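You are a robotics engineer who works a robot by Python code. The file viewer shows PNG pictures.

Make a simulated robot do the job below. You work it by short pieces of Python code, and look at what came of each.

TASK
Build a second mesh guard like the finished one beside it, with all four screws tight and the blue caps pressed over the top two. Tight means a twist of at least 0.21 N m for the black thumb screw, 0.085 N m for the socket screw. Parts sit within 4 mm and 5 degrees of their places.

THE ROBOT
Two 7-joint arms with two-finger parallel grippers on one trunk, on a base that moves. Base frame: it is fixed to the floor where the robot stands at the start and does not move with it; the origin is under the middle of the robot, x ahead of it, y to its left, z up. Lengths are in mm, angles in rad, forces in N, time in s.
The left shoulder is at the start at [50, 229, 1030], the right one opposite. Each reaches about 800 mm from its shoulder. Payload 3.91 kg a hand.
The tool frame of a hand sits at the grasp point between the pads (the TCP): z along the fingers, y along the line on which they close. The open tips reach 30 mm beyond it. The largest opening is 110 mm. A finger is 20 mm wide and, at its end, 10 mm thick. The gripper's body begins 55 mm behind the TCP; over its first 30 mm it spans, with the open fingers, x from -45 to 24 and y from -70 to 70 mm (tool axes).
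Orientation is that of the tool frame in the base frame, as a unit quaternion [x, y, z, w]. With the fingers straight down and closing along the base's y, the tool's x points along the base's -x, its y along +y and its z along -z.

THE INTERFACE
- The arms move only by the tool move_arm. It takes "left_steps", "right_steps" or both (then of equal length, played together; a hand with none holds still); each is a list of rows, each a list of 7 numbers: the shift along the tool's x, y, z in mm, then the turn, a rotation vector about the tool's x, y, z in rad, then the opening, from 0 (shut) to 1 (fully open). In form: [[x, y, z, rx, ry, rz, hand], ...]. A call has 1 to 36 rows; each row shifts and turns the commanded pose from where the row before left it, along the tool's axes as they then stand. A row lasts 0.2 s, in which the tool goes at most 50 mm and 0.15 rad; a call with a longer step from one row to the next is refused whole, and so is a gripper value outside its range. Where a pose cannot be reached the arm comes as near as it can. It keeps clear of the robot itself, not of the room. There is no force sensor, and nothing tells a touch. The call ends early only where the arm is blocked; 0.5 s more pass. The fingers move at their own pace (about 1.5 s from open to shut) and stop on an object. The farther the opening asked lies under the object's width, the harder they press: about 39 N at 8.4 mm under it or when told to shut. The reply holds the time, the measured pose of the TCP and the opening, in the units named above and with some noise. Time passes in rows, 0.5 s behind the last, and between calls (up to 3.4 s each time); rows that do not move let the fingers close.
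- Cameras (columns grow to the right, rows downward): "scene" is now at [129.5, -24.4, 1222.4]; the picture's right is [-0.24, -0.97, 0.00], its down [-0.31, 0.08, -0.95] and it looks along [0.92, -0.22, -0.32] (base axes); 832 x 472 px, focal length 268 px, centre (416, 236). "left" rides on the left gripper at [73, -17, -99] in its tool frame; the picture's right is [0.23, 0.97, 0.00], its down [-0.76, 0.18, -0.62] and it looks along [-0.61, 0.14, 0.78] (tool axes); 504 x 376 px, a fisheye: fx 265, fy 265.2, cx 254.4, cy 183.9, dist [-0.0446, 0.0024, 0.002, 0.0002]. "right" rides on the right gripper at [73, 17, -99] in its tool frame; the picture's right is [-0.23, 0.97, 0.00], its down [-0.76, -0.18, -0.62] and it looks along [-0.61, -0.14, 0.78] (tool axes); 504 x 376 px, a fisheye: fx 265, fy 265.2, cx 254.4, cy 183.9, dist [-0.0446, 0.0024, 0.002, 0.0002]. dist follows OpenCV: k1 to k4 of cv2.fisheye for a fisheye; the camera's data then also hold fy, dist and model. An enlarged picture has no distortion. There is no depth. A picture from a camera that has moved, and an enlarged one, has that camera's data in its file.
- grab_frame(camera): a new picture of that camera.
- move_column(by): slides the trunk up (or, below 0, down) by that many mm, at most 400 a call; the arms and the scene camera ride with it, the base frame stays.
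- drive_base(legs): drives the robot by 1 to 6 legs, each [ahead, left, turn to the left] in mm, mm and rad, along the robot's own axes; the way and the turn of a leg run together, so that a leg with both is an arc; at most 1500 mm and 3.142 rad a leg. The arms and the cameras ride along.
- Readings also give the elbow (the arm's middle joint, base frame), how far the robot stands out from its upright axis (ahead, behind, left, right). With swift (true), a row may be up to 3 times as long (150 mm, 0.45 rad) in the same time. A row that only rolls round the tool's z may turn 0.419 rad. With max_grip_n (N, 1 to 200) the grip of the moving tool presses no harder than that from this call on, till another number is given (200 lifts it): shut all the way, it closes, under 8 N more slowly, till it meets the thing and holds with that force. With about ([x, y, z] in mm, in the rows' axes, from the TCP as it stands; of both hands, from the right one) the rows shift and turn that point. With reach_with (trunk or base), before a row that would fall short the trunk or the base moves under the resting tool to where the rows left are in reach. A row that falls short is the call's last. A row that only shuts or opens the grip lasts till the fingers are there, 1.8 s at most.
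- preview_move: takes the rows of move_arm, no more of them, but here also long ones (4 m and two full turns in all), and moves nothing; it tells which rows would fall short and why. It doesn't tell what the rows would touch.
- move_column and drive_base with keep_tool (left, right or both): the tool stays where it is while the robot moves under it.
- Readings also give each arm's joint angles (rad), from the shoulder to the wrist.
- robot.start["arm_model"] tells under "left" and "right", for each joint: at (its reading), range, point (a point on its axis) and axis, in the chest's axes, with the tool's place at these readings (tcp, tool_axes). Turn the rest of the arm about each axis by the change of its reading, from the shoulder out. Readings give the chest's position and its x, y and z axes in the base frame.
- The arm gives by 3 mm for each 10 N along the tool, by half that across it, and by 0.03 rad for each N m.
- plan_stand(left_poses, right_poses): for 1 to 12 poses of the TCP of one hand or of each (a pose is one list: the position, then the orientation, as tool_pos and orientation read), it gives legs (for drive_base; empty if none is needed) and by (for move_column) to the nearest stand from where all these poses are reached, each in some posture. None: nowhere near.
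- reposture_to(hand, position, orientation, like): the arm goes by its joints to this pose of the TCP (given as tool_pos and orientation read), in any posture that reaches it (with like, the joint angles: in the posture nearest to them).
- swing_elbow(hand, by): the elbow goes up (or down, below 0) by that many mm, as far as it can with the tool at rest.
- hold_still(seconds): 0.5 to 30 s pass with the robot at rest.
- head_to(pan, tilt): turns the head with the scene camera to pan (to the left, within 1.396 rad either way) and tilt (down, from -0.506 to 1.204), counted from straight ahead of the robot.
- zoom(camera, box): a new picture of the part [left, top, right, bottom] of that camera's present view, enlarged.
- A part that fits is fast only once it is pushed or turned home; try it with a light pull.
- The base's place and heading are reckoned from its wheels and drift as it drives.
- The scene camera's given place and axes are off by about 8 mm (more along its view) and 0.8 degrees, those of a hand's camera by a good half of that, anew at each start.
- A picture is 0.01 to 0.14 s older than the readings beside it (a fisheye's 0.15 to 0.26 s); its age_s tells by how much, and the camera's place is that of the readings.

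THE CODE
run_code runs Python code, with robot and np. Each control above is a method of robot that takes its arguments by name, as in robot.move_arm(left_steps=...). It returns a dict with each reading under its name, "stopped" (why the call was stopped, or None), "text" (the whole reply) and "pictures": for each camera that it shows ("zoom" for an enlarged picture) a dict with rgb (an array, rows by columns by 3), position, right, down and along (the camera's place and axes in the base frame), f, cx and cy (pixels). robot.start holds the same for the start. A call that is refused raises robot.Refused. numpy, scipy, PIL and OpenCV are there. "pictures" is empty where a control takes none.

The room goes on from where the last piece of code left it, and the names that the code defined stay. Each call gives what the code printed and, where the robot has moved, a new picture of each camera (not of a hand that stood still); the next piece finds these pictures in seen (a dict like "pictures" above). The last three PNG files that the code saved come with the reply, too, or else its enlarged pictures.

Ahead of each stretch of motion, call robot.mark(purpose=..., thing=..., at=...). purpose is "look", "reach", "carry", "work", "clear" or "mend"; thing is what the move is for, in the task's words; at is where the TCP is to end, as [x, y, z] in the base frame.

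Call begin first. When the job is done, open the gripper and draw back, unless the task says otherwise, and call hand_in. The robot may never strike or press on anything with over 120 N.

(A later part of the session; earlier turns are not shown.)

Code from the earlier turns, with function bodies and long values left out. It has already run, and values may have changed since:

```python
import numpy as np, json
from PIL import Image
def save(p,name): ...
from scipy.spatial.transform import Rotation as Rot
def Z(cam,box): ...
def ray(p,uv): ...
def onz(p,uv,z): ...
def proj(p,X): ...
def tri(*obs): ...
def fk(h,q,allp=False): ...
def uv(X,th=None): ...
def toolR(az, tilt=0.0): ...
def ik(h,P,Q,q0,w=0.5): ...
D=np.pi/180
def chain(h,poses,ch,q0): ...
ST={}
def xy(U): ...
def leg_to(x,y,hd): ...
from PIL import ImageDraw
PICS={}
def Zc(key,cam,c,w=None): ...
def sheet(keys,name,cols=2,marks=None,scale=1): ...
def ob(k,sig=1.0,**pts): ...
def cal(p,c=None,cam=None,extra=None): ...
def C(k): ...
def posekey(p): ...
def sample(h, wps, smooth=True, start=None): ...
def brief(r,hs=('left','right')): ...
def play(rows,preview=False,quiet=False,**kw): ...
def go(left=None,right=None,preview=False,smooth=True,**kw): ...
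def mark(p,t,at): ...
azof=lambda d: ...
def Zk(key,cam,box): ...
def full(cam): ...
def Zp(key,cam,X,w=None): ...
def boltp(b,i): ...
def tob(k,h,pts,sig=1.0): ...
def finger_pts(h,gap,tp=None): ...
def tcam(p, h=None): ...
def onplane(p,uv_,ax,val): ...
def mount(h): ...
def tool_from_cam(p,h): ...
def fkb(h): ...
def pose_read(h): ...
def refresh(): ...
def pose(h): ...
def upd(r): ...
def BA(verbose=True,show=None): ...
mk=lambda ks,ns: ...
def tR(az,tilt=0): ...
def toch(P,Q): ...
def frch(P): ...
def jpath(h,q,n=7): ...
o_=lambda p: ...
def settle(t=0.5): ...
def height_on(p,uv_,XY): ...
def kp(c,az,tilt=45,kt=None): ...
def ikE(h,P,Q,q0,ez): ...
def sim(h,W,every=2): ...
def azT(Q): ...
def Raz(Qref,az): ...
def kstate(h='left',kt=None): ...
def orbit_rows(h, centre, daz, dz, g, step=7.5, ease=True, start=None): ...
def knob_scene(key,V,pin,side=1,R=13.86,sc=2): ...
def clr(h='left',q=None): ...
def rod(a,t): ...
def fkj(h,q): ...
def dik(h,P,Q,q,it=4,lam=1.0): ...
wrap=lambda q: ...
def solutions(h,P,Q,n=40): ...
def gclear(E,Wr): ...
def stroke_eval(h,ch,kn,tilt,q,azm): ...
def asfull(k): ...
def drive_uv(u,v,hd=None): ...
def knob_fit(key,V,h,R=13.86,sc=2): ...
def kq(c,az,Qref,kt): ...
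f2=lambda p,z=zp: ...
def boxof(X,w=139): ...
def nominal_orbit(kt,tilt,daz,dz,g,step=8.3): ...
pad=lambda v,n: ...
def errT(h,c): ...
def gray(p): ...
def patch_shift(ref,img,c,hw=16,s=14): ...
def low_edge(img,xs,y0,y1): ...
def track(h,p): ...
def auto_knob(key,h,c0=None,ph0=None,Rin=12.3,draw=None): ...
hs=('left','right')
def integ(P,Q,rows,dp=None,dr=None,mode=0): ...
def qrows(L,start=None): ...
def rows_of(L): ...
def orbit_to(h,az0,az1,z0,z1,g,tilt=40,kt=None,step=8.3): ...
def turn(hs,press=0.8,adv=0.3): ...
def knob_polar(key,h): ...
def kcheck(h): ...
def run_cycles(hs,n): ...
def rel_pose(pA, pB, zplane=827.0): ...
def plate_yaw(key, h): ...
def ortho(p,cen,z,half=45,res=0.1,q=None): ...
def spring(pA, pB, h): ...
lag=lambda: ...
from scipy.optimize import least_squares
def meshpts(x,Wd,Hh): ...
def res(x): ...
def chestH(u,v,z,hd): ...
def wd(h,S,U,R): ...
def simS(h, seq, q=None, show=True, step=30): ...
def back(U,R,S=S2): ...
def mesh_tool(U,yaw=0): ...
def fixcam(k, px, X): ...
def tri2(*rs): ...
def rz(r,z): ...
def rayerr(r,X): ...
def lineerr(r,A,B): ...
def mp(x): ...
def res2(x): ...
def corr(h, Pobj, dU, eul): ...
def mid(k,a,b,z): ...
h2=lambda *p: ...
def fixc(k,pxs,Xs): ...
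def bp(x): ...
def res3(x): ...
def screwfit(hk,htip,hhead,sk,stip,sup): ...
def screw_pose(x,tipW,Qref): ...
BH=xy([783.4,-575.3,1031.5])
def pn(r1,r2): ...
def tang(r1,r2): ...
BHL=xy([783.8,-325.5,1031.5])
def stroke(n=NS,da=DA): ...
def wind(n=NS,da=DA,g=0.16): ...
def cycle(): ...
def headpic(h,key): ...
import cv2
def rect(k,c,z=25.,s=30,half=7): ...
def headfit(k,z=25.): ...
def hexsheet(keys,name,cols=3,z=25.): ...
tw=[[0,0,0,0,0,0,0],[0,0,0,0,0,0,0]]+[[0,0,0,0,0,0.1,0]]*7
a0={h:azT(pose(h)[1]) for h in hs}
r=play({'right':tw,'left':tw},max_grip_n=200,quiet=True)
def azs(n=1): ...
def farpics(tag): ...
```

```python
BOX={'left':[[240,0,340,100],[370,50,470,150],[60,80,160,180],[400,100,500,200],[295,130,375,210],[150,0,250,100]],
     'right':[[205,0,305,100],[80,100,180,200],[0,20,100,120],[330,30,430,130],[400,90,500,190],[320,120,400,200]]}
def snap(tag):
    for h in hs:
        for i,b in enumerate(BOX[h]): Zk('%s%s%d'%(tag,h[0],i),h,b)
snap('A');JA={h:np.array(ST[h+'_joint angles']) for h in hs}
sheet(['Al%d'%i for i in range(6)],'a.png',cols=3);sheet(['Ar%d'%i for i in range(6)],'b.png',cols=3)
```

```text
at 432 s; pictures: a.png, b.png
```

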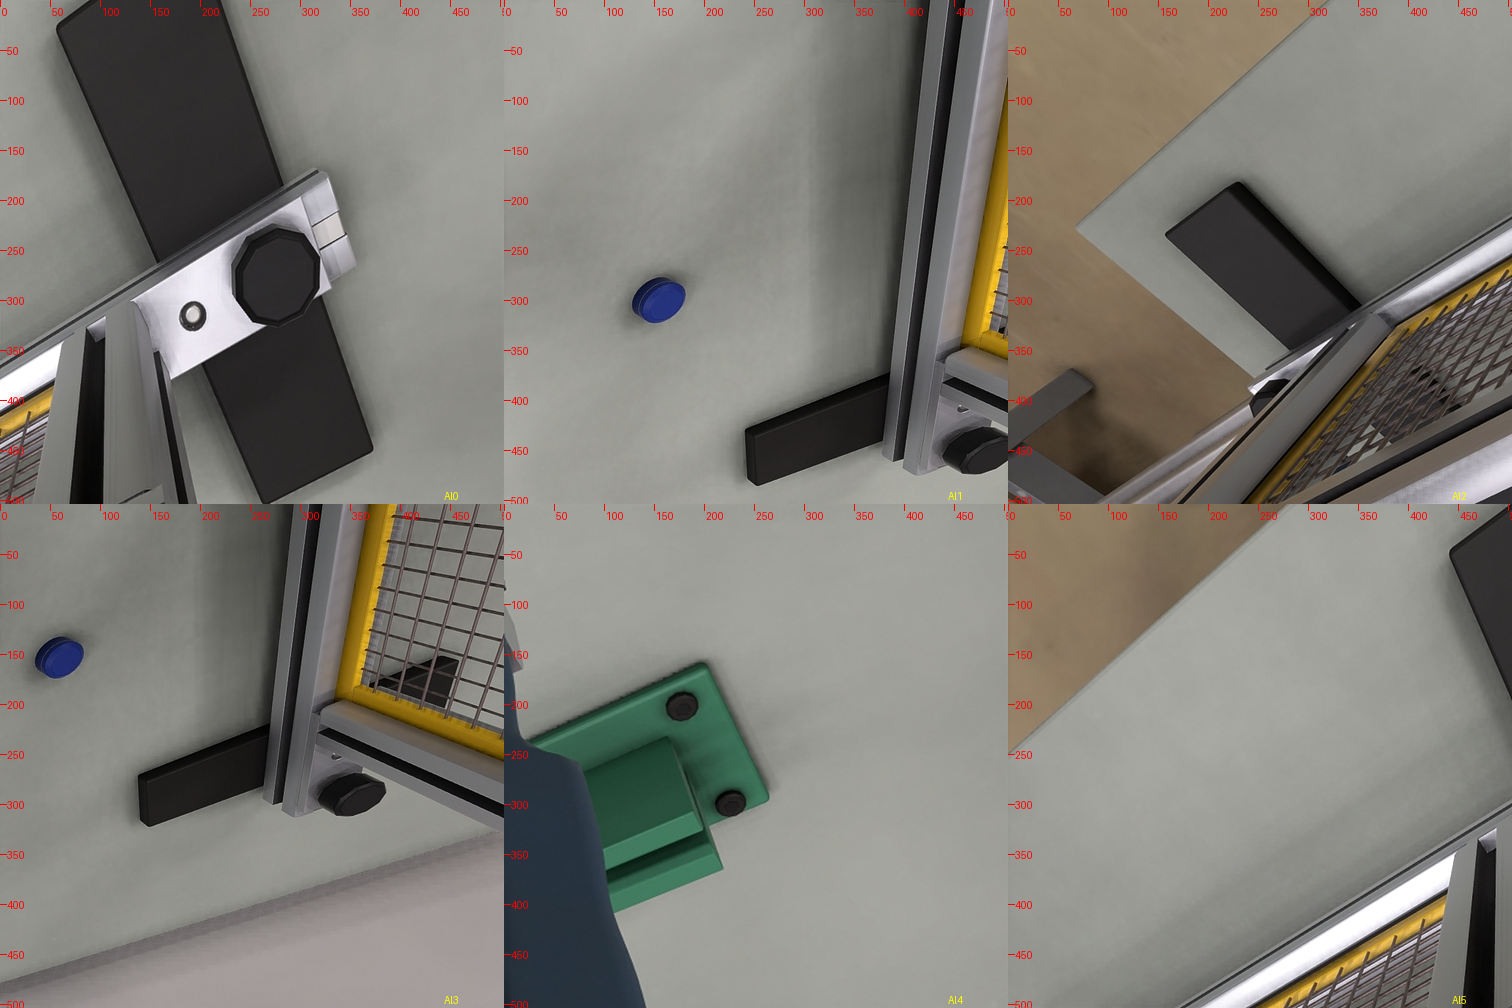

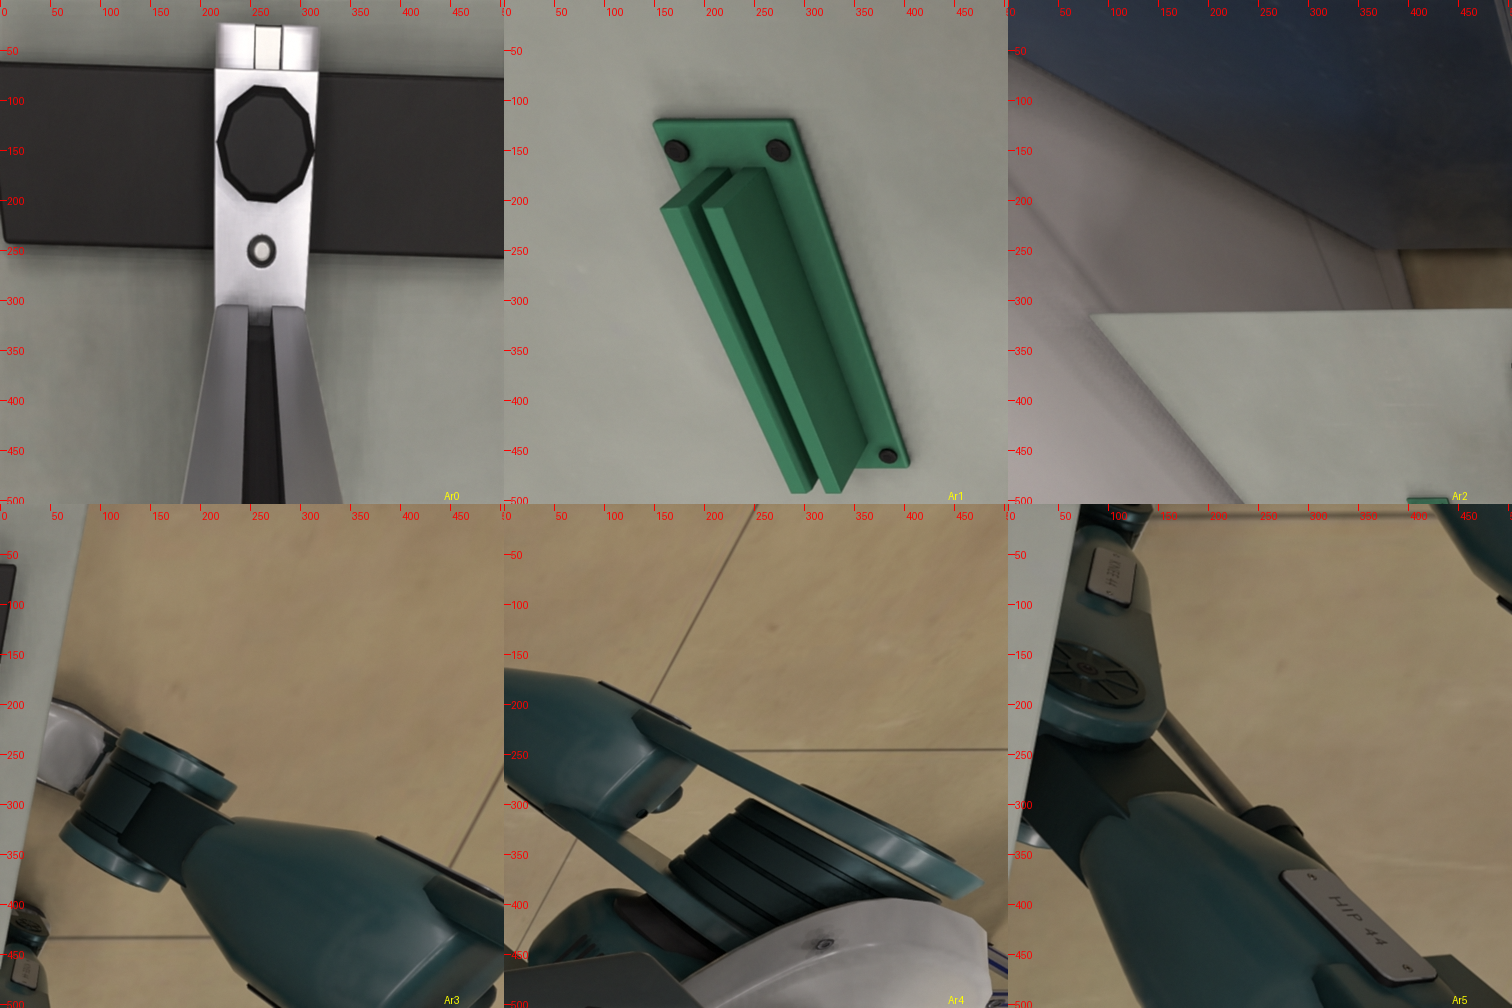

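```python
mark('clear','socket screws',pose('left')[0])
r=play({h:[[0,0,0,0,0,0,0.16]] for h in hs},quiet=True);settle();snap('B')
def bearings(k,pts):
    p=PICS[k];T,Q=p['tool'][p['cam']]
    # zoom axes in the camera's own (tool) frame: independent of reading noise
    A=np.array([Q.T@p['right'],Q.T@p['down'],Q.T@p['along']])
    d=np.c_[(pts[:,0]-p['cx'])/p['f'],(pts[:,1]-p['cy'])/p['f'],np.ones(len(pts))]@A;return d/np.linalg.norm(d,axis=1)[:,None]
def spring(h,a,b,spec):
    T,Q=PICS['%s%s0'%(a,h[0])]['tool'][h];cam=np.array([73,-17 if h=='left' else 17,-99.]);XS_=[];DB=[]
    for i,px,z in spec:
        ka,kb='%s%s%d'%(a,h[0],i),'%s%s%d'%(b,h[0],i)
        ga,gb=[cv2.GaussianBlur(PICS[k]['rgb'].astype(np.float32).mean(2),(0,0),1) for k in(ka,kb)]
        sh,q=patch_shift(ga,gb,px,hw=14,s=12)
        da=bearings(ka,np.array([px],float))[0];db=bearings(ka,np.array([px+sh],float))[0]
        o=T+Q@cam;w=Q@da;XS_.append(cam+da*(z-o[2])/w[2]);DB.append(db);print('  ',i,px,sh,round(q,3))
    XS_,DB=np.array(XS_),np.array(DB)
    def f(x):
        Y=(XS_-x[3:])@Rot.from_rotvec(x[:3]*D).as_matrix()-cam;Y/=np.linalg.norm(Y,axis=1)[:,None]
        return np.r_[((Y-DB)/D).ravel(),0.02*x[3:]]
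    s=least_squares(f,np.zeros(6));print(h,'rot deg',np.round(s.x[:3],3).tolist(),'shift',s.x[3:],'rms',np.sqrt((s.fun**2).mean()).round(4))
SPL=[(0,(193,315),827),(0,(372,448),790),(0,(58,30),790),(1,(155,300),790),(1,(243,432),790),(2,(72,228),780),(2,(160,235),790),(2,(230,183),790),(3,(150,320),785),(3,(290,310),795),(4,(178,202),788),(4,(227,299),788),(5,(442,50),790)]
SPR=[(0,(261,250),827),(0,(222,305),825),(1,(173,151),788),(1,(274,151),788),(1,(384,456),788),(2,(85,315),780),(2,(400,250),0),(3,(155,280),120),(4,(320,440),800),(5,(105,70),100),(5,(300,372),450)]
spring('left','A','B',SPL);spring('right','A','B',SPR)
print({h:(np.array(ST[h+'_joint angles'])-JA[h]).round(3).tolist() for h in hs})
headpic('right','hr5');headpic('left','hl5');hexsheet(['hl3','hl5','hr3','hr5'],'a.png',cols=2)
```

```text
0 (193, 315) [0.1  0.01] 0.999
   0 (372, 448) [0.08 0.03] 1.0
   0 (58, 30) [0.12 0.1 ] 1.0
   1 (155, 300) [0.11 0.11] 0.998
   1 (243, 432) [0.01 0.04] 1.0
   2 (72, 228) [ 0.11 -0.28] 0.997
   2 (160, 235) [ 0.03 -0.07] 1.0
   2 (230, 183) [ 0.03 -0.11] 1.0
   3 (150, 320) [-0.    0.03] 1.0
   3 (290, 310) [-0.05  0.02] 1.0
   4 (178, 202) [0.03 0.09] 0.998
   4 (227, 299) [0.11 0.09] 0.999
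   5 (442, 50) [0.14 0.09] 1.0
left rot deg [0.004, -0.006, -0.007] shift [ 0.03 -0.02 -0.01] rms 0.0022
   0 (261, 250) [0.03 0.04] 1.0
   0 (222, 305) [-0.02 -0.05] 1.0
   1 (173, 151) [-0.12 -0.13] 0.998
   1 (274, 151) [-0.15 -0.16] 0.997
   1 (384, 456) [-0.24 -0.03] 0.998
   2 (85, 315) [0.21 0.02] 0.997
   2 (400, 250) [ 0.18 -0.25] 0.993
   3 (155, 280) [-0.13  0.24] 0.998
   4 (320, 440) [-0.    0.21] 0.997
   5 (105, 70) [-0.26  0.29] 0.984
   5 (300, 372) [-0.59  0.05] 0.987
right rot deg [0.008, 0.0, -0.021] shift [ 0.02  0.06 -0.01] rms 0.0059
{'left': [0.0, 0.0, 0.0, 0.0, 0.0, 0.0, 0.0], 'right': [0.0, 0.0, 0.0, 0.0, 0.0, 0.0, 0.0]}
hl3 [-0.62  0.75] 3.299 0.97
hl5 [-0.58  0.37] 3.314 0.94
hr3 [-0.42  0.15] 3.041 0.55
hr5 [-0.59 -0.04] 3.339 0.97
at 433 s; pictures: scene, right, left, a.png
```

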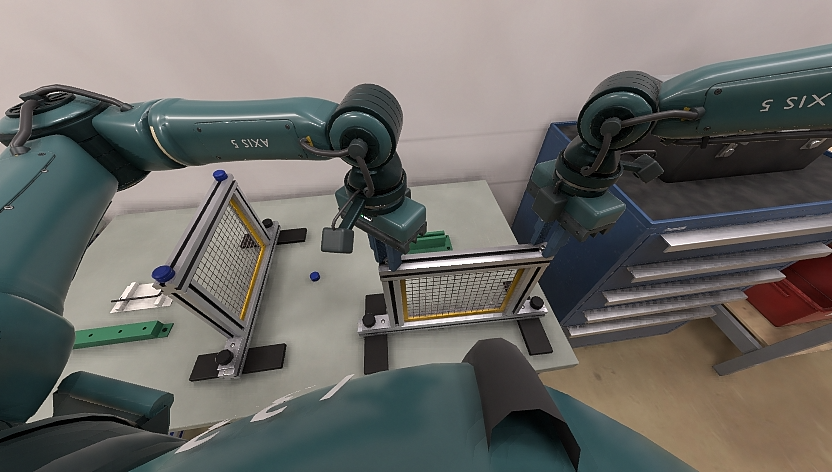

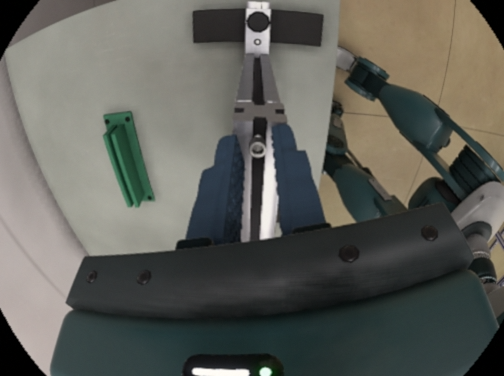

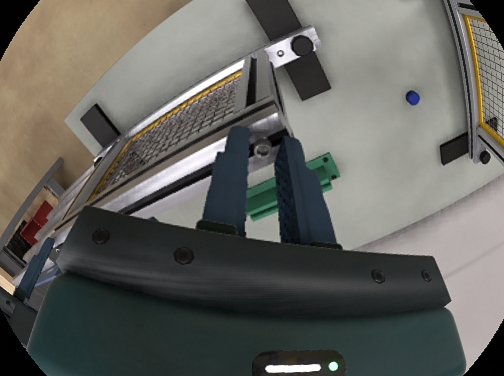

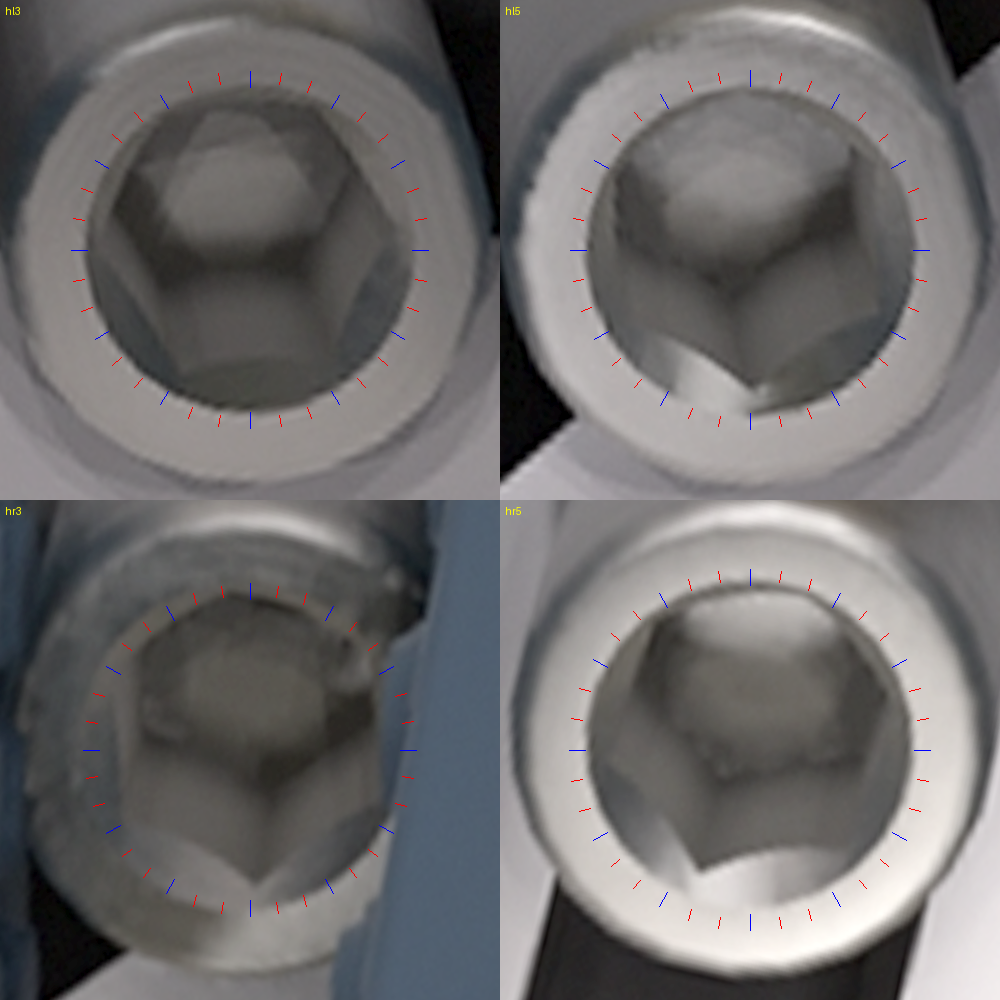

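```python
seq=[0.419]*5+[0.3,0.2,0.1,0.05,0.025,0.012,0.006,0.003];tot=sum(seq);print(tot)
wb=[[0,0,0,0,0,-0.399,0.16]]*6+[[0,0,0,0,0,-round(tot-6*0.399,3),0.16]]
tw=wb+[[0,0,0,0,0,0,0],[0,0,0,0,0,0,0]]+[[0,0,0,0,0,a,0] for a in seq]
mark('work','socket screws',pose('left')[0])
r=play({'right':tw,'left':tw},max_grip_n=200,quiet=True)
print(r['stopped'],ST['left_finger_gap'],ST['right_finger_gap'],{h:(np.array(ST[h+'_joint angles'])-JA[h]).round(3).tolist() for h in hs})
snap('C');settle();snap('D')
def spring2(h,a,b,spec):
    import io,contextlib
    buf=io.StringIO()
    with contextlib.redirect_stdout(buf): spring(h,a,b,spec)
    print(a,b,buf.getvalue().strip().split('\n')[-1])
for h,sp in (('left',SPL),('right',SPR)):
    spring2(h,'B','C',sp);spring2(h,'C','D',sp)
headpic('right','hr6');headpic('left','hl6');hexsheet(['hl5','hl6','hr5','hr6'],'a.png',cols=2)
```

```text
2.791
None 8.4 8.7 {'left': [0.01, -0.002, -0.017, -0.004, 0.002, -0.009, -0.002], 'right': [-0.012, -0.002, 0.009, -0.005, -0.005, 0.011, -0.007]}
B C left rot deg [-0.118, 0.169, -0.27] shift [-0.45  0.05 -0.31] rms 0.0051
C D left rot deg [-0.008, 0.004, 0.399] shift [-0.06  0.02 -0.14] rms 0.0068
B C right rot deg [-0.202, 0.136, -0.554] shift [-0.35  0.23  0.43] rms 0.0138
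C D right rot deg [-0.059, -0.031, 0.171] shift [ 0.05 -0.02  0.09] rms 0.0081
hl5 [-0.58  0.37] 3.314 0.94
hl6 [-0.04  0.31] 3.275 0.7
hr5 [-0.59 -0.04] 3.339 0.97
hr6 [-0.29 -0.03] 3.344 0.92
at 439 s; pictures: scene, right, left, a.png
```

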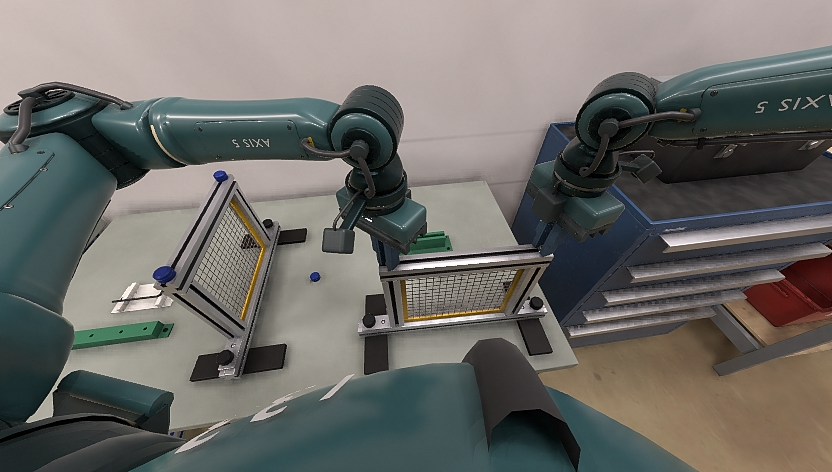

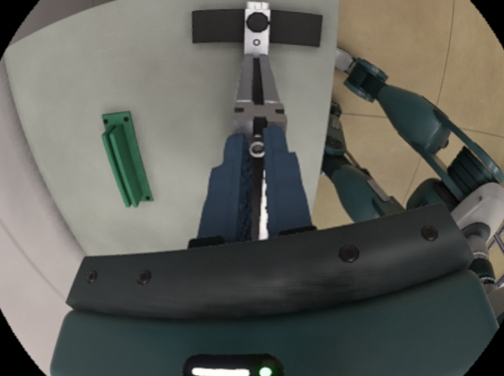

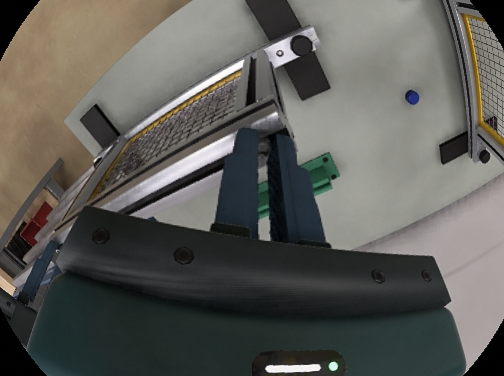

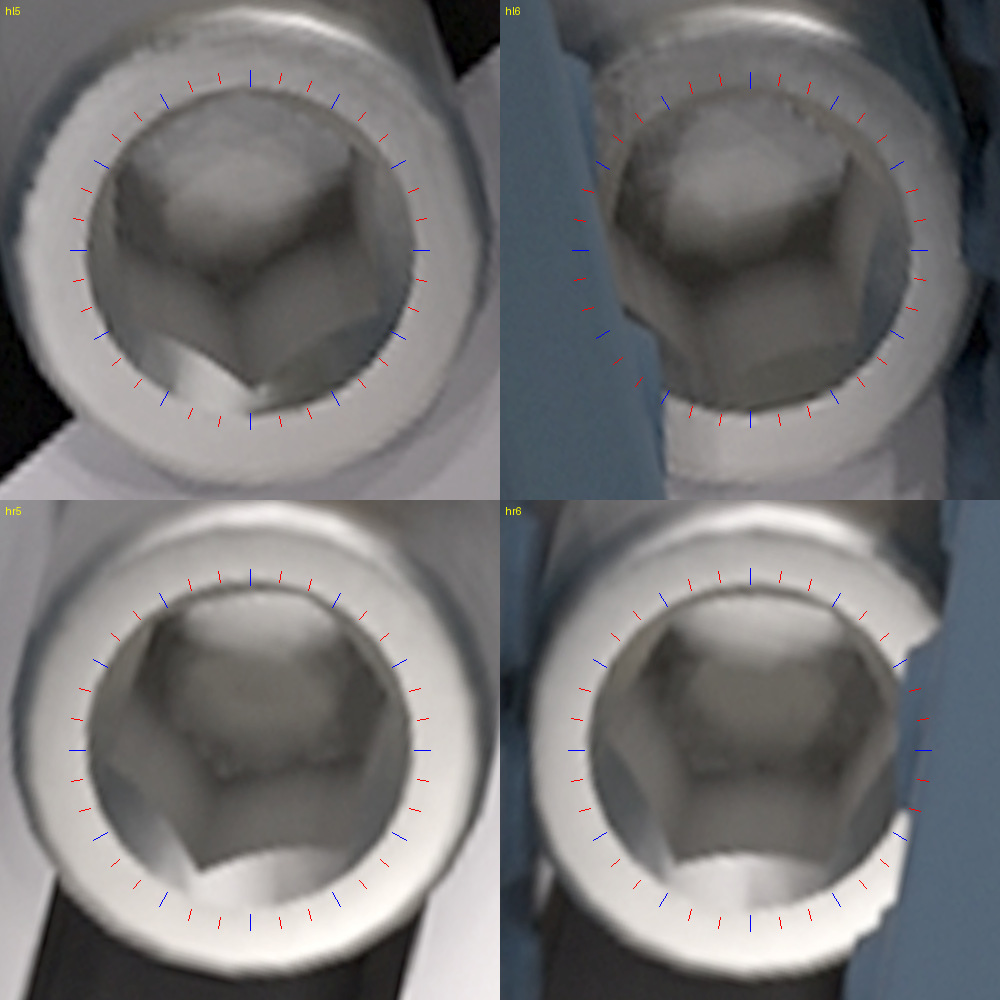

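```python
mark('clear','socket screws',pose('left')[0])
r=play({h:[[0,0,0,0,0,0,0.16]] for h in hs},quiet=True);settle();snap('E')
for h,sp in (('left',SPL),('right',SPR)):
    spring2(h,'D','E',sp);spring2(h,'B','E',sp)
headpic('right','hr7');headpic('left','hl7');hexsheet(['hl5','hl7','hr5','hr7'],'a.png',cols=2)
```

```text
D E left rot deg [-0.002, 0.019, 0.01] shift [-0.07 -0.05 -0.07] rms 0.0021
B E left rot deg [-0.134, 0.116, 0.145] shift [-0.27 -0.02 -0.29] rms 0.0078
D E right rot deg [0.321, 0.12, 0.275] shift [-0.04 -0.02 -0.4 ] rms 0.0113
B E right rot deg [0.038, 0.232, -0.112] shift [-0.39  0.08  0.01] rms 0.0097
hl5 [-0.58  0.37] 3.314 0.94
hl7 [-0.01  0.32] 3.263 0.95
hr5 [-0.59 -0.04] 3.339 0.97
hr7 [-0.29  0.23] 3.326 0.97
at 440 s; pictures: scene, right, left, a.png
```

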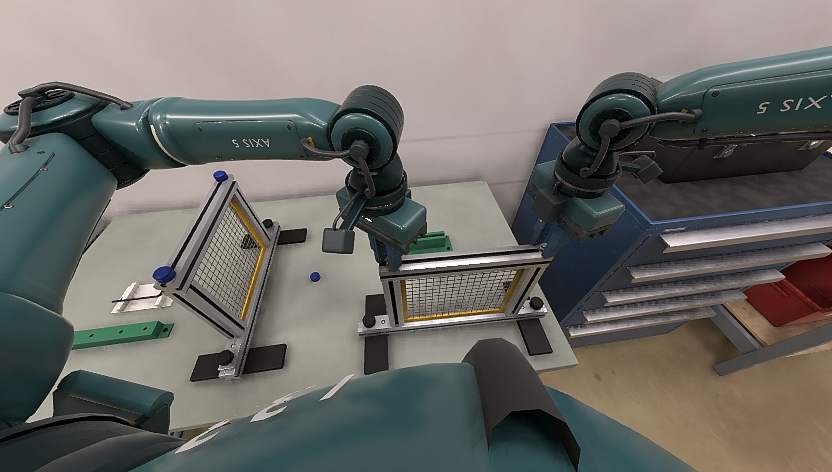

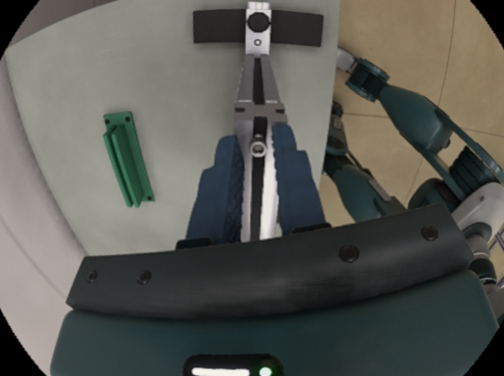

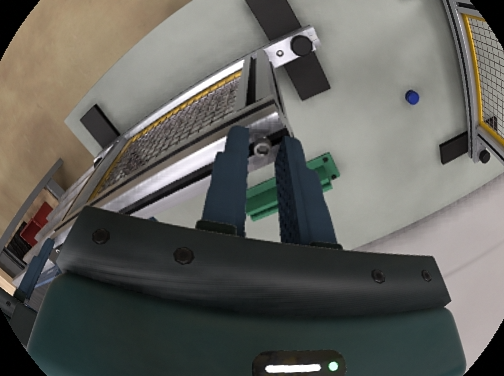

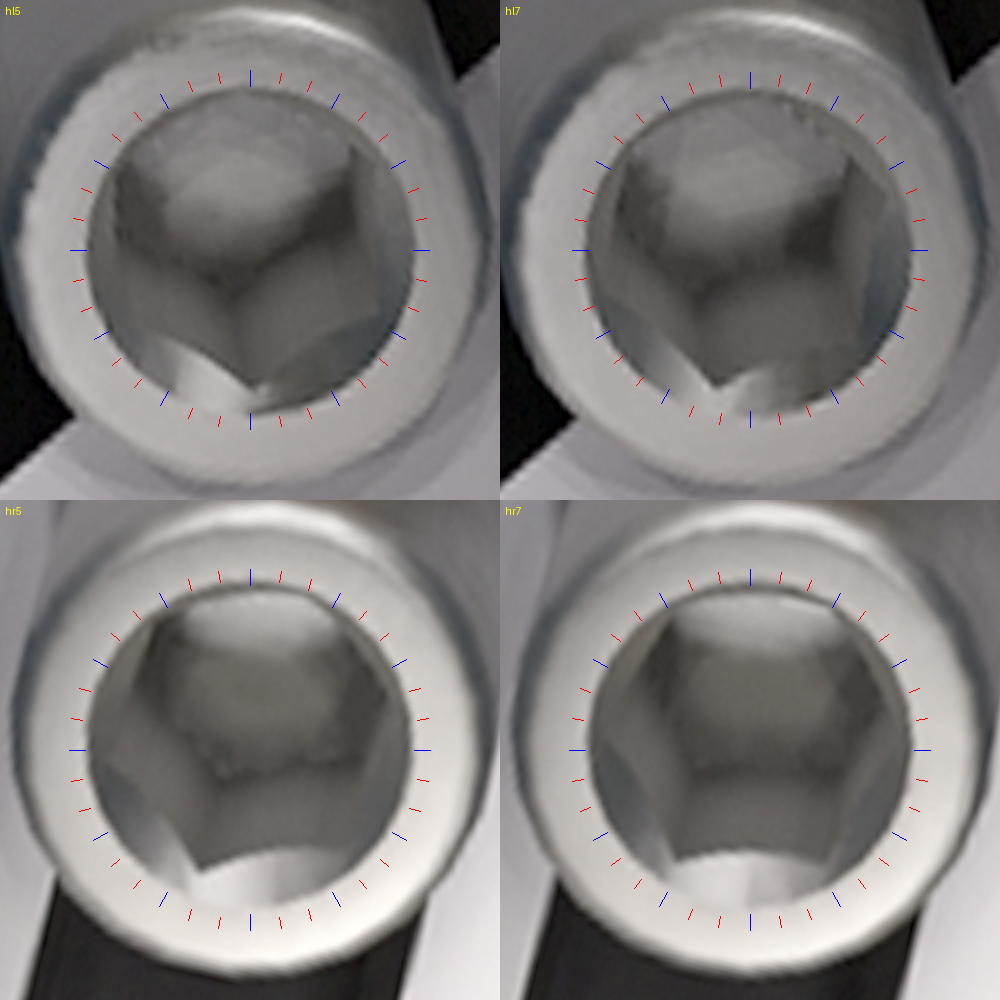

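```python
seq=[0.419]*7+[0.3,0.15,0.06,0.02];tot=sum(seq);print(tot)
wb=[[0,0,0,0,0,-0.385,0.16]]*8+[[0,0,0,0,0,-round(tot-8*0.385,3),0.16]]
tw=wb+[[0,0,0,0,0,0,0],[0,0,0,0,0,0,0]]+[[0,0,0,0,0,a,0] for a in seq]
mark('work','socket screws',pose('left')[0])
r=play({'right':tw,'left':tw},max_grip_n=200,quiet=True)
print(r['stopped'],ST['left_finger_gap'],ST['right_finger_gap'],{h:(np.array(ST[h+'_joint angles'])-JA[h]).round(3).tolist() for h in hs})
settle();snap('F')
mark('clear','socket screws',pose('left')[0])
r=play({h:[[0,0,0,0,0,0,0.16]] for h in hs},quiet=True);settle();snap('G')
for h,sp in (('left',SPL),('right',SPR)):
    spring2(h,'F','G',sp);spring2(h,'E','G',sp)
headpic('right','hr8');headpic('left','hl8');hexsheet(['hl7','hl8','hr7','hr8'],'a.png',cols=2)
```

```text
3.463
None 8.5 8.8 {'left': [0.007, -0.002, -0.009, -0.002, 0.004, -0.002, 0.002], 'right': [-0.017, 0.005, 0.021, -0.001, -0.014, 0.019, 0.003]}
F G left rot deg [0.012, 0.009, 0.266] shift [-0.01 -0.01  0.01] rms 0.0043
E G left rot deg [0.013, 0.04, -0.026] shift [-0.07  0.06  0.18] rms 0.0043
F G right rot deg [0.018, -0.017, 0.02] shift [-0.14 -0.45 -0.36] rms 0.0095
E G right rot deg [-0.216, -0.067, 0.121] shift [ 0.39 -0.52 -0.14] rms 0.0146
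hl7 [-0.01  0.32] 3.263 0.95
hl8 [-0.36  0.36] 3.294 0.95
hr7 [-0.29  0.23] 3.326 0.97
hr8 [-0.52  0.38] 3.313 0.95
at 447 s; pictures: scene, a.png
```

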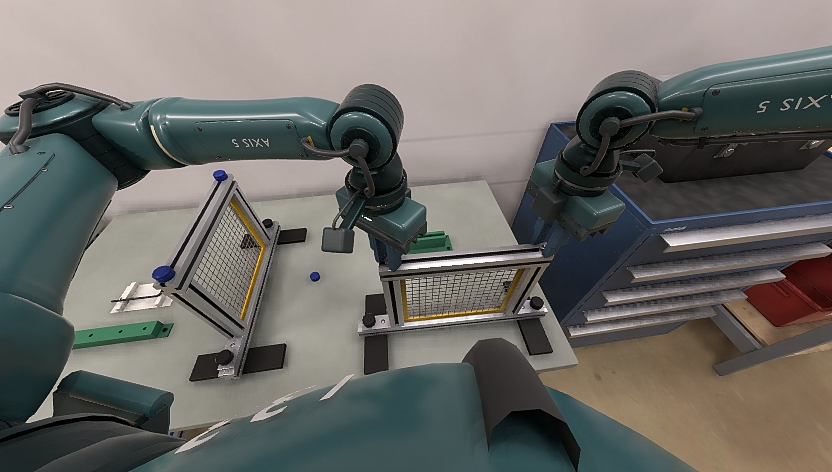

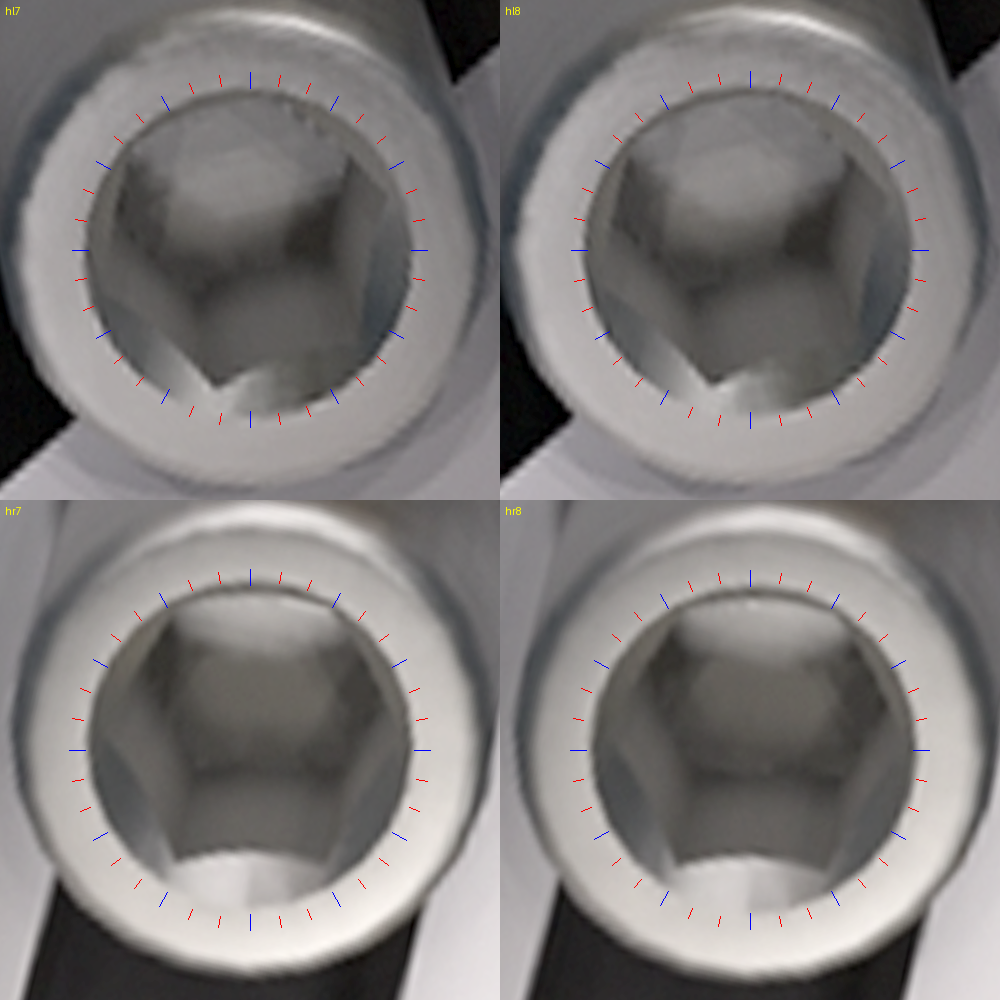

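```python
Zp('c2','scene',xy([945,-120,788]),30);Zp('cf','scene',xy([798,15,1045]),50);Zp('c3','left',xy([945,-120,788]),36);Zp('cg','scene',xy([1048,15,1045]),36)
sheet(['c2','cf','c3','cg'],'a.png')
```

```text
at 447 s; pictures: a.png
```

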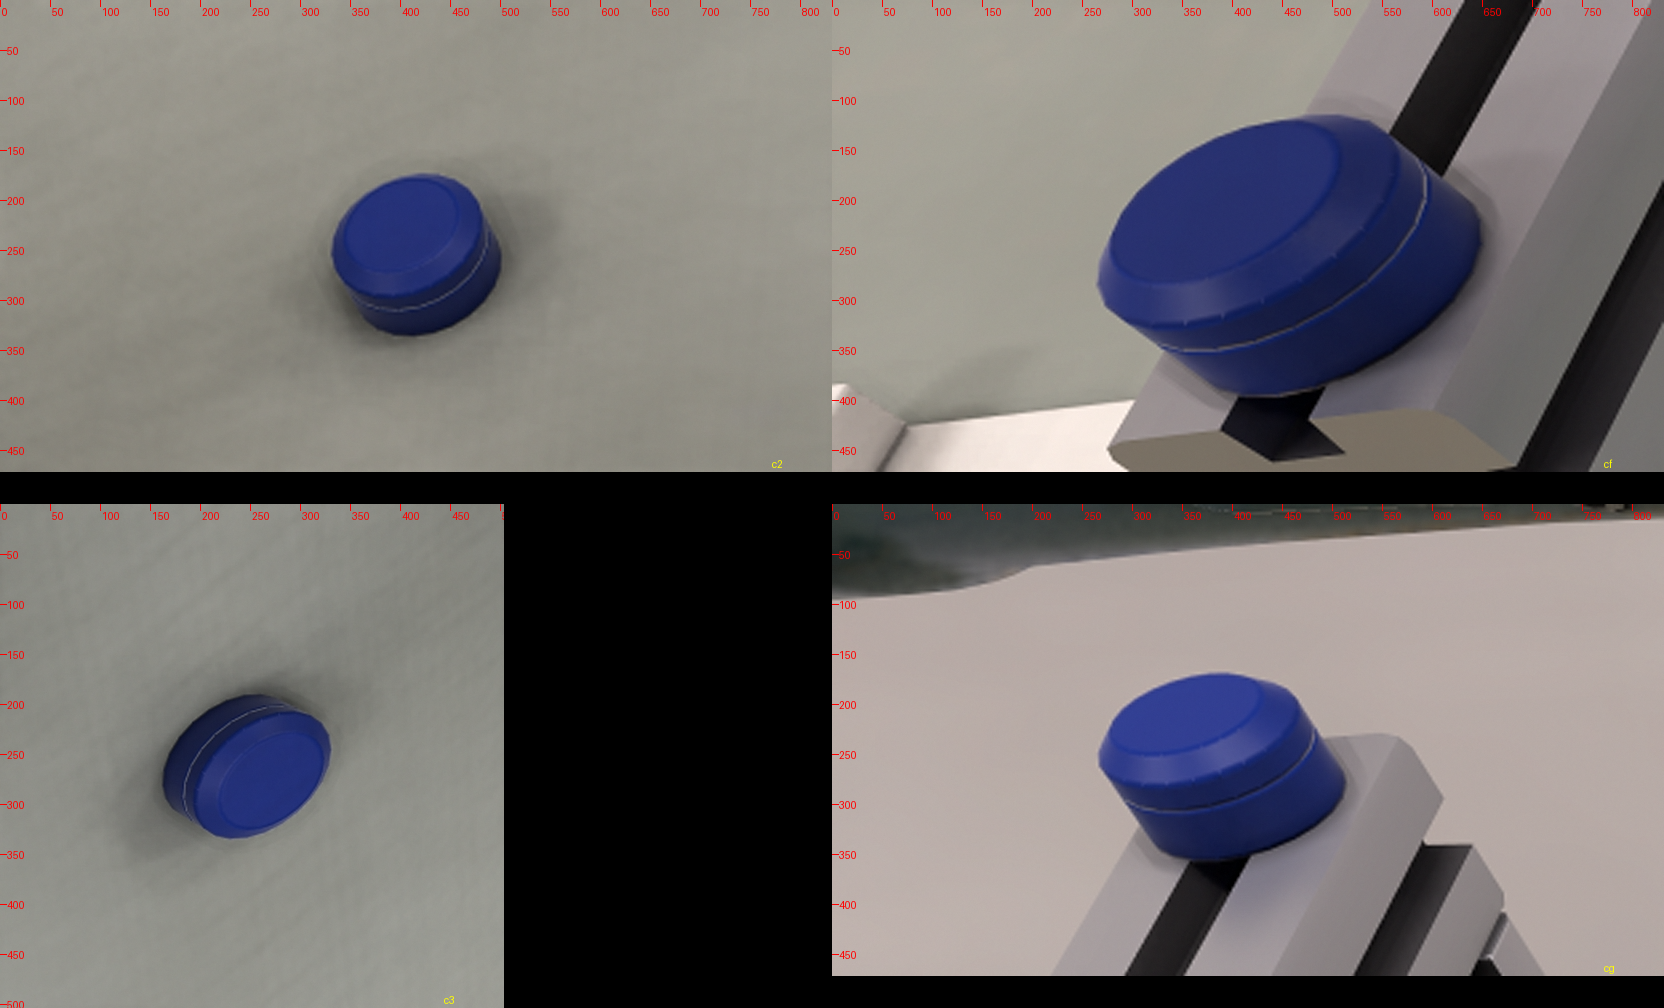

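```python
def bluemask(k):
    im=PICS[k]['rgb'].astype(np.float32);R_,G_,B_=im[...,0],im[...,1],im[...,2]
    m=((B_>1.75*G_)&(B_>1.75*R_)&(B_>35)).astype(np.uint8);m=cv2.morphologyEx(m,cv2.MORPH_CLOSE,np.ones((7,7),np.uint8))
    n,lab,st,_=cv2.connectedComponentsWithStats(m);i=1+st[1:,4].argmax();return lab==i
ANG=np.arange(0,360,7.5)*D;DIRS=np.c_[np.cos(ANG),np.sin(ANG)]
def support(k):
    y,x=np.nonzero(bluemask(k));return (np.c_[x,y]@DIRS.T).max(0)+0.5
def pj(p,X):
    d=X-p['position'];w=d@p['along'];return np.c_[p['f']*(d@p['right'])/w+p['cx'],p['f']*(d@p['down'])/w+p['cy']]
aa=np.linspace(0,2*np.pi,48,endpoint=False);CIR=np.c_[np.cos(aa),np.sin(aa),0*aa]
def capmodel(B,dims,Rm=np.eye(3)):
    R_,h1,rt,H=dims;return B+np.r_[R_*CIR,R_*CIR+[0,0,h1],rt*CIR+[0,0,H]]@Rm.T
def capres(k,B,dims,Rm=np.eye(3),S=None,p=None):
    p=p or C(k);return ((pj(p,capmodel(B,dims,Rm))@DIRS.T).max(0)-(support(k) if S is None else S))*np.linalg.norm(B-p['position'])/p['f']
SS={k:support(k) for k in('c2','c3','cf','cg')};CC={k:C(k) for k in SS}
def f(x): return np.concatenate([capres(k,xy([x[4+2*i],x[5+2*i],z]),x[:4],S=SS[k],p=CC[k]) for i,(k,z) in enumerate((('c2',780.5),('c3',780.5),('cf',1037.5),('cg',1037.5)))])
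s=least_squares(f,[11,9,8,12,945,-120,945,-120,798,15,1048,15]);print(s.x,np.sqrt((s.fun.reshape(4,-1)**2).mean(1)))
DIM=s.x[:4]
print('finished hole',uv((onz(C('cf'),(1219-832,430),1037.5)+onz(C('cf'),(1309-832,419),1037.5))/2))
```

```text
[  11.57   11.92    9.15   14.76  945.29 -117.45  944.42 -117.76  798.07   12.64 1048.35   20.22] [0.2  0.34 0.23 0.13]
finished hole [ 783.09   12.08 1037.5 ]
at 447 s; pictures: none, as the robot has not moved
```

```python
X,e=tri((C('c2'),(401,224)),(C('c3'),(271,275)));print(uv(X),e)
print(uv(height_on(C('cf'),(1225-832,201),xy([798.1,12.6,0]))),uv(height_on(C('cg'),(1188-832,714-504),xy([1048.3,20.2,0]))))
Pl,Ql=pose('left');Pr,Qr=pose('right')
C2=xy([945,-117.6,780.5])
WL=[dict(p=Pl+[0,0,28],g=0.2,v=20),dict(p=xy([880,-200,1070]),g=0.36),dict(p=xy([940,-125,930]),R=tR(138,0)),dict(p=C2+[0,0,29.3+15+25],v=34)]
WR=[dict(p=Pr+[0,0,28],g=0.2,v=20),dict(p=xy([795,-735,1150]),R=tR(-80,-32),v=30)]
sim('left',WL);sim('right',WR);go(left=WL,right=WR,preview=True)
```

```text
[ 940.5  -120.28  801.63] [0.44, 0.44]
[ 798.09   12.61 1052.49] [1048.41   20.04 1052.24]
0.0 [ 1.54  0.69 -1.49  2.17 -1.56  1.63 -2.09] elb [ 827.  -29. 1238.] wr [ 783. -326. 1257.] tcp [ 783. -326. 1067.]
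0.0 [ 1.58  0.71 -1.45  2.16 -1.49  1.67 -2.12] elb [ 824.  -21. 1249.] wr [ 789. -318. 1280.] tcp [ 789. -318. 1090.]
0.0 [ 1.56  0.91 -1.46  2.13 -1.52  1.66 -2.35] elb [ 797.   34. 1244.] wr [ 831. -263. 1273.] tcp [ 831. -263. 1083.]
0.0 [ 1.52  1.07 -1.47  2.04 -1.57  1.63 -2.61] elb [ 767.   75. 1237.] wr [ 877. -204. 1255.] tcp [ 877. -204. 1065.]
0.0 [ 1.43  1.14 -1.53  1.95 -1.66  1.51 -2.76] elb [ 753.   90. 1224.] wr [ 904. -170. 1204.] tcp [ 904. -170. 1014.]
0.0 [ 1.33  1.15 -1.58  1.81 -1.72  1.37 -2.89] elb [ 748.   93. 1209.] wr [ 928. -140. 1148.] tcp [ 928. -140.  958.]
0.0 [ 1.53  1.08 -2.01  1.68 -1.65  1.1  -2.95] elb [ 764.   78. 1229.] wr [ 942. -123. 1093.] tcp [ 942. -123.  903.]
1.6 [ 1.6   0.97 -2.28  1.59 -1.57  0.88 -2.95] elb [ 785.   52. 1237.] wr [ 945. -118. 1046.] tcp [ 945. -118.  856.]
2.0 [ 1.59  0.96 -2.29  1.57 -1.57  0.87 -2.95] elb [ 787.   50. 1234.] wr [ 945. -118. 1040.] tcp [ 945. -118.  850.]
0.0 [ 2.05  0.56 -2.11  1.9  -1.26  1.21  2.18] elb [ 588. -781. 1359.] wr [ 785. -577. 1258.] tcp [ 784. -578. 1068.]
0.0 [ 2.08  0.6  -2.07  1.88 -1.2   1.26  2.13] elb [ 576. -787. 1366.] wr [ 786. -588. 1285.] tcp [ 785. -584. 1095.]
0.0 [ 2.06  0.76 -2.04  1.78 -1.07  1.32  1.92] elb [ 542. -819. 1348.] wr [ 795. -664. 1301.] tcp [ 788. -630. 1114.]
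0.0 [ 2.02  0.87 -2.    1.6  -0.92  1.43  1.69] elb [ 518. -838. 1328.] wr [ 804. -750. 1309.] tcp [ 791. -683. 1132.]
0.0 [ 1.96  0.91 -1.96  1.39 -0.79  1.57  1.52] elb [ 512. -844. 1315.] wr [ 812. -824. 1311.] tcp [ 795. -728. 1148.]
0.0 [ 1.95  0.91 -1.96  1.36 -0.77  1.59  1.49] elb [ 512. -845. 1314.] wr [ 812. -834. 1311.] tcp [ 795. -735. 1150.]
15 rows: every row is in reach
at 447 s; pictures: scene
```

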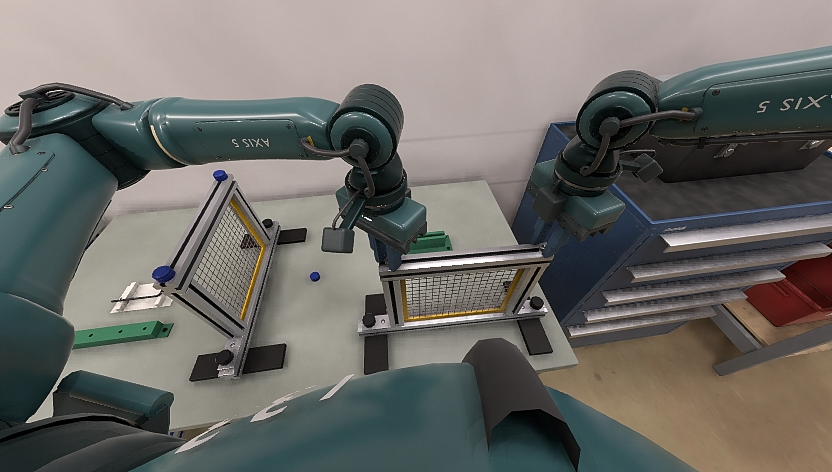

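```python
WL=[dict(p=Pl+[0,0,28],g=0.2,v=20),dict(p=xy([880,-200,1070]),g=0.36,R=tR(155,0)),dict(p=xy([940,-125,930]),R=tR(175,0)),dict(p=C2+[0,0,29.3+15+22],v=34)]
go(left=WL,right=WR,preview=True)
mark('reach','blue cap',WL[-1]['p'])
r=go(left=WL,right=WR);settle();print(uv(pose('left')[0]),uv(pose('right')[0]))
Zp('c3','left',C2+[0,0,8],56);Zp('c2','scene',C2+[0,0,8],30)
Zp('s1','scene',BHL+[0,0,6],50);Zp('s2','scene',BH+[0,0,6],50);Zp('r1','right',BH+[0,0,6],44)
sheet(['c2','c3'],'a.png');sheet(['s1','s2','r1'],'b.png')
```

```text
15 rows: every row is in reach
t 450.3 stopped None
left [ 897.59 -321.37  847.48] az 162.45 zaxis [-0.0049, -0.0065, -1.0] gap 39.4 q [1.129, 1.058, -1.607, 1.567, -1.794, 1.15, -2.37] elb [755.2, -91.0, 1162.6]
right [ 615.95 -889.23 1151.13] az 267.71 zaxis [0.021, 0.5299, -0.8478] gap 21.8 q [1.957, 0.913, -1.932, 1.356, -0.773, 1.611, 1.508] elb [316.7, -933.8, 1306.9]
  > left joints allow a turn about the tool's z of: [0.524, -5.411]
  > right joints allow a turn about the tool's z of: [1.745, -4.712]
[ 946.02 -118.39  847.34] [ 794.71 -733.84 1151.05]
at 451 s; pictures: scene, right, left, a.png, b.png
```

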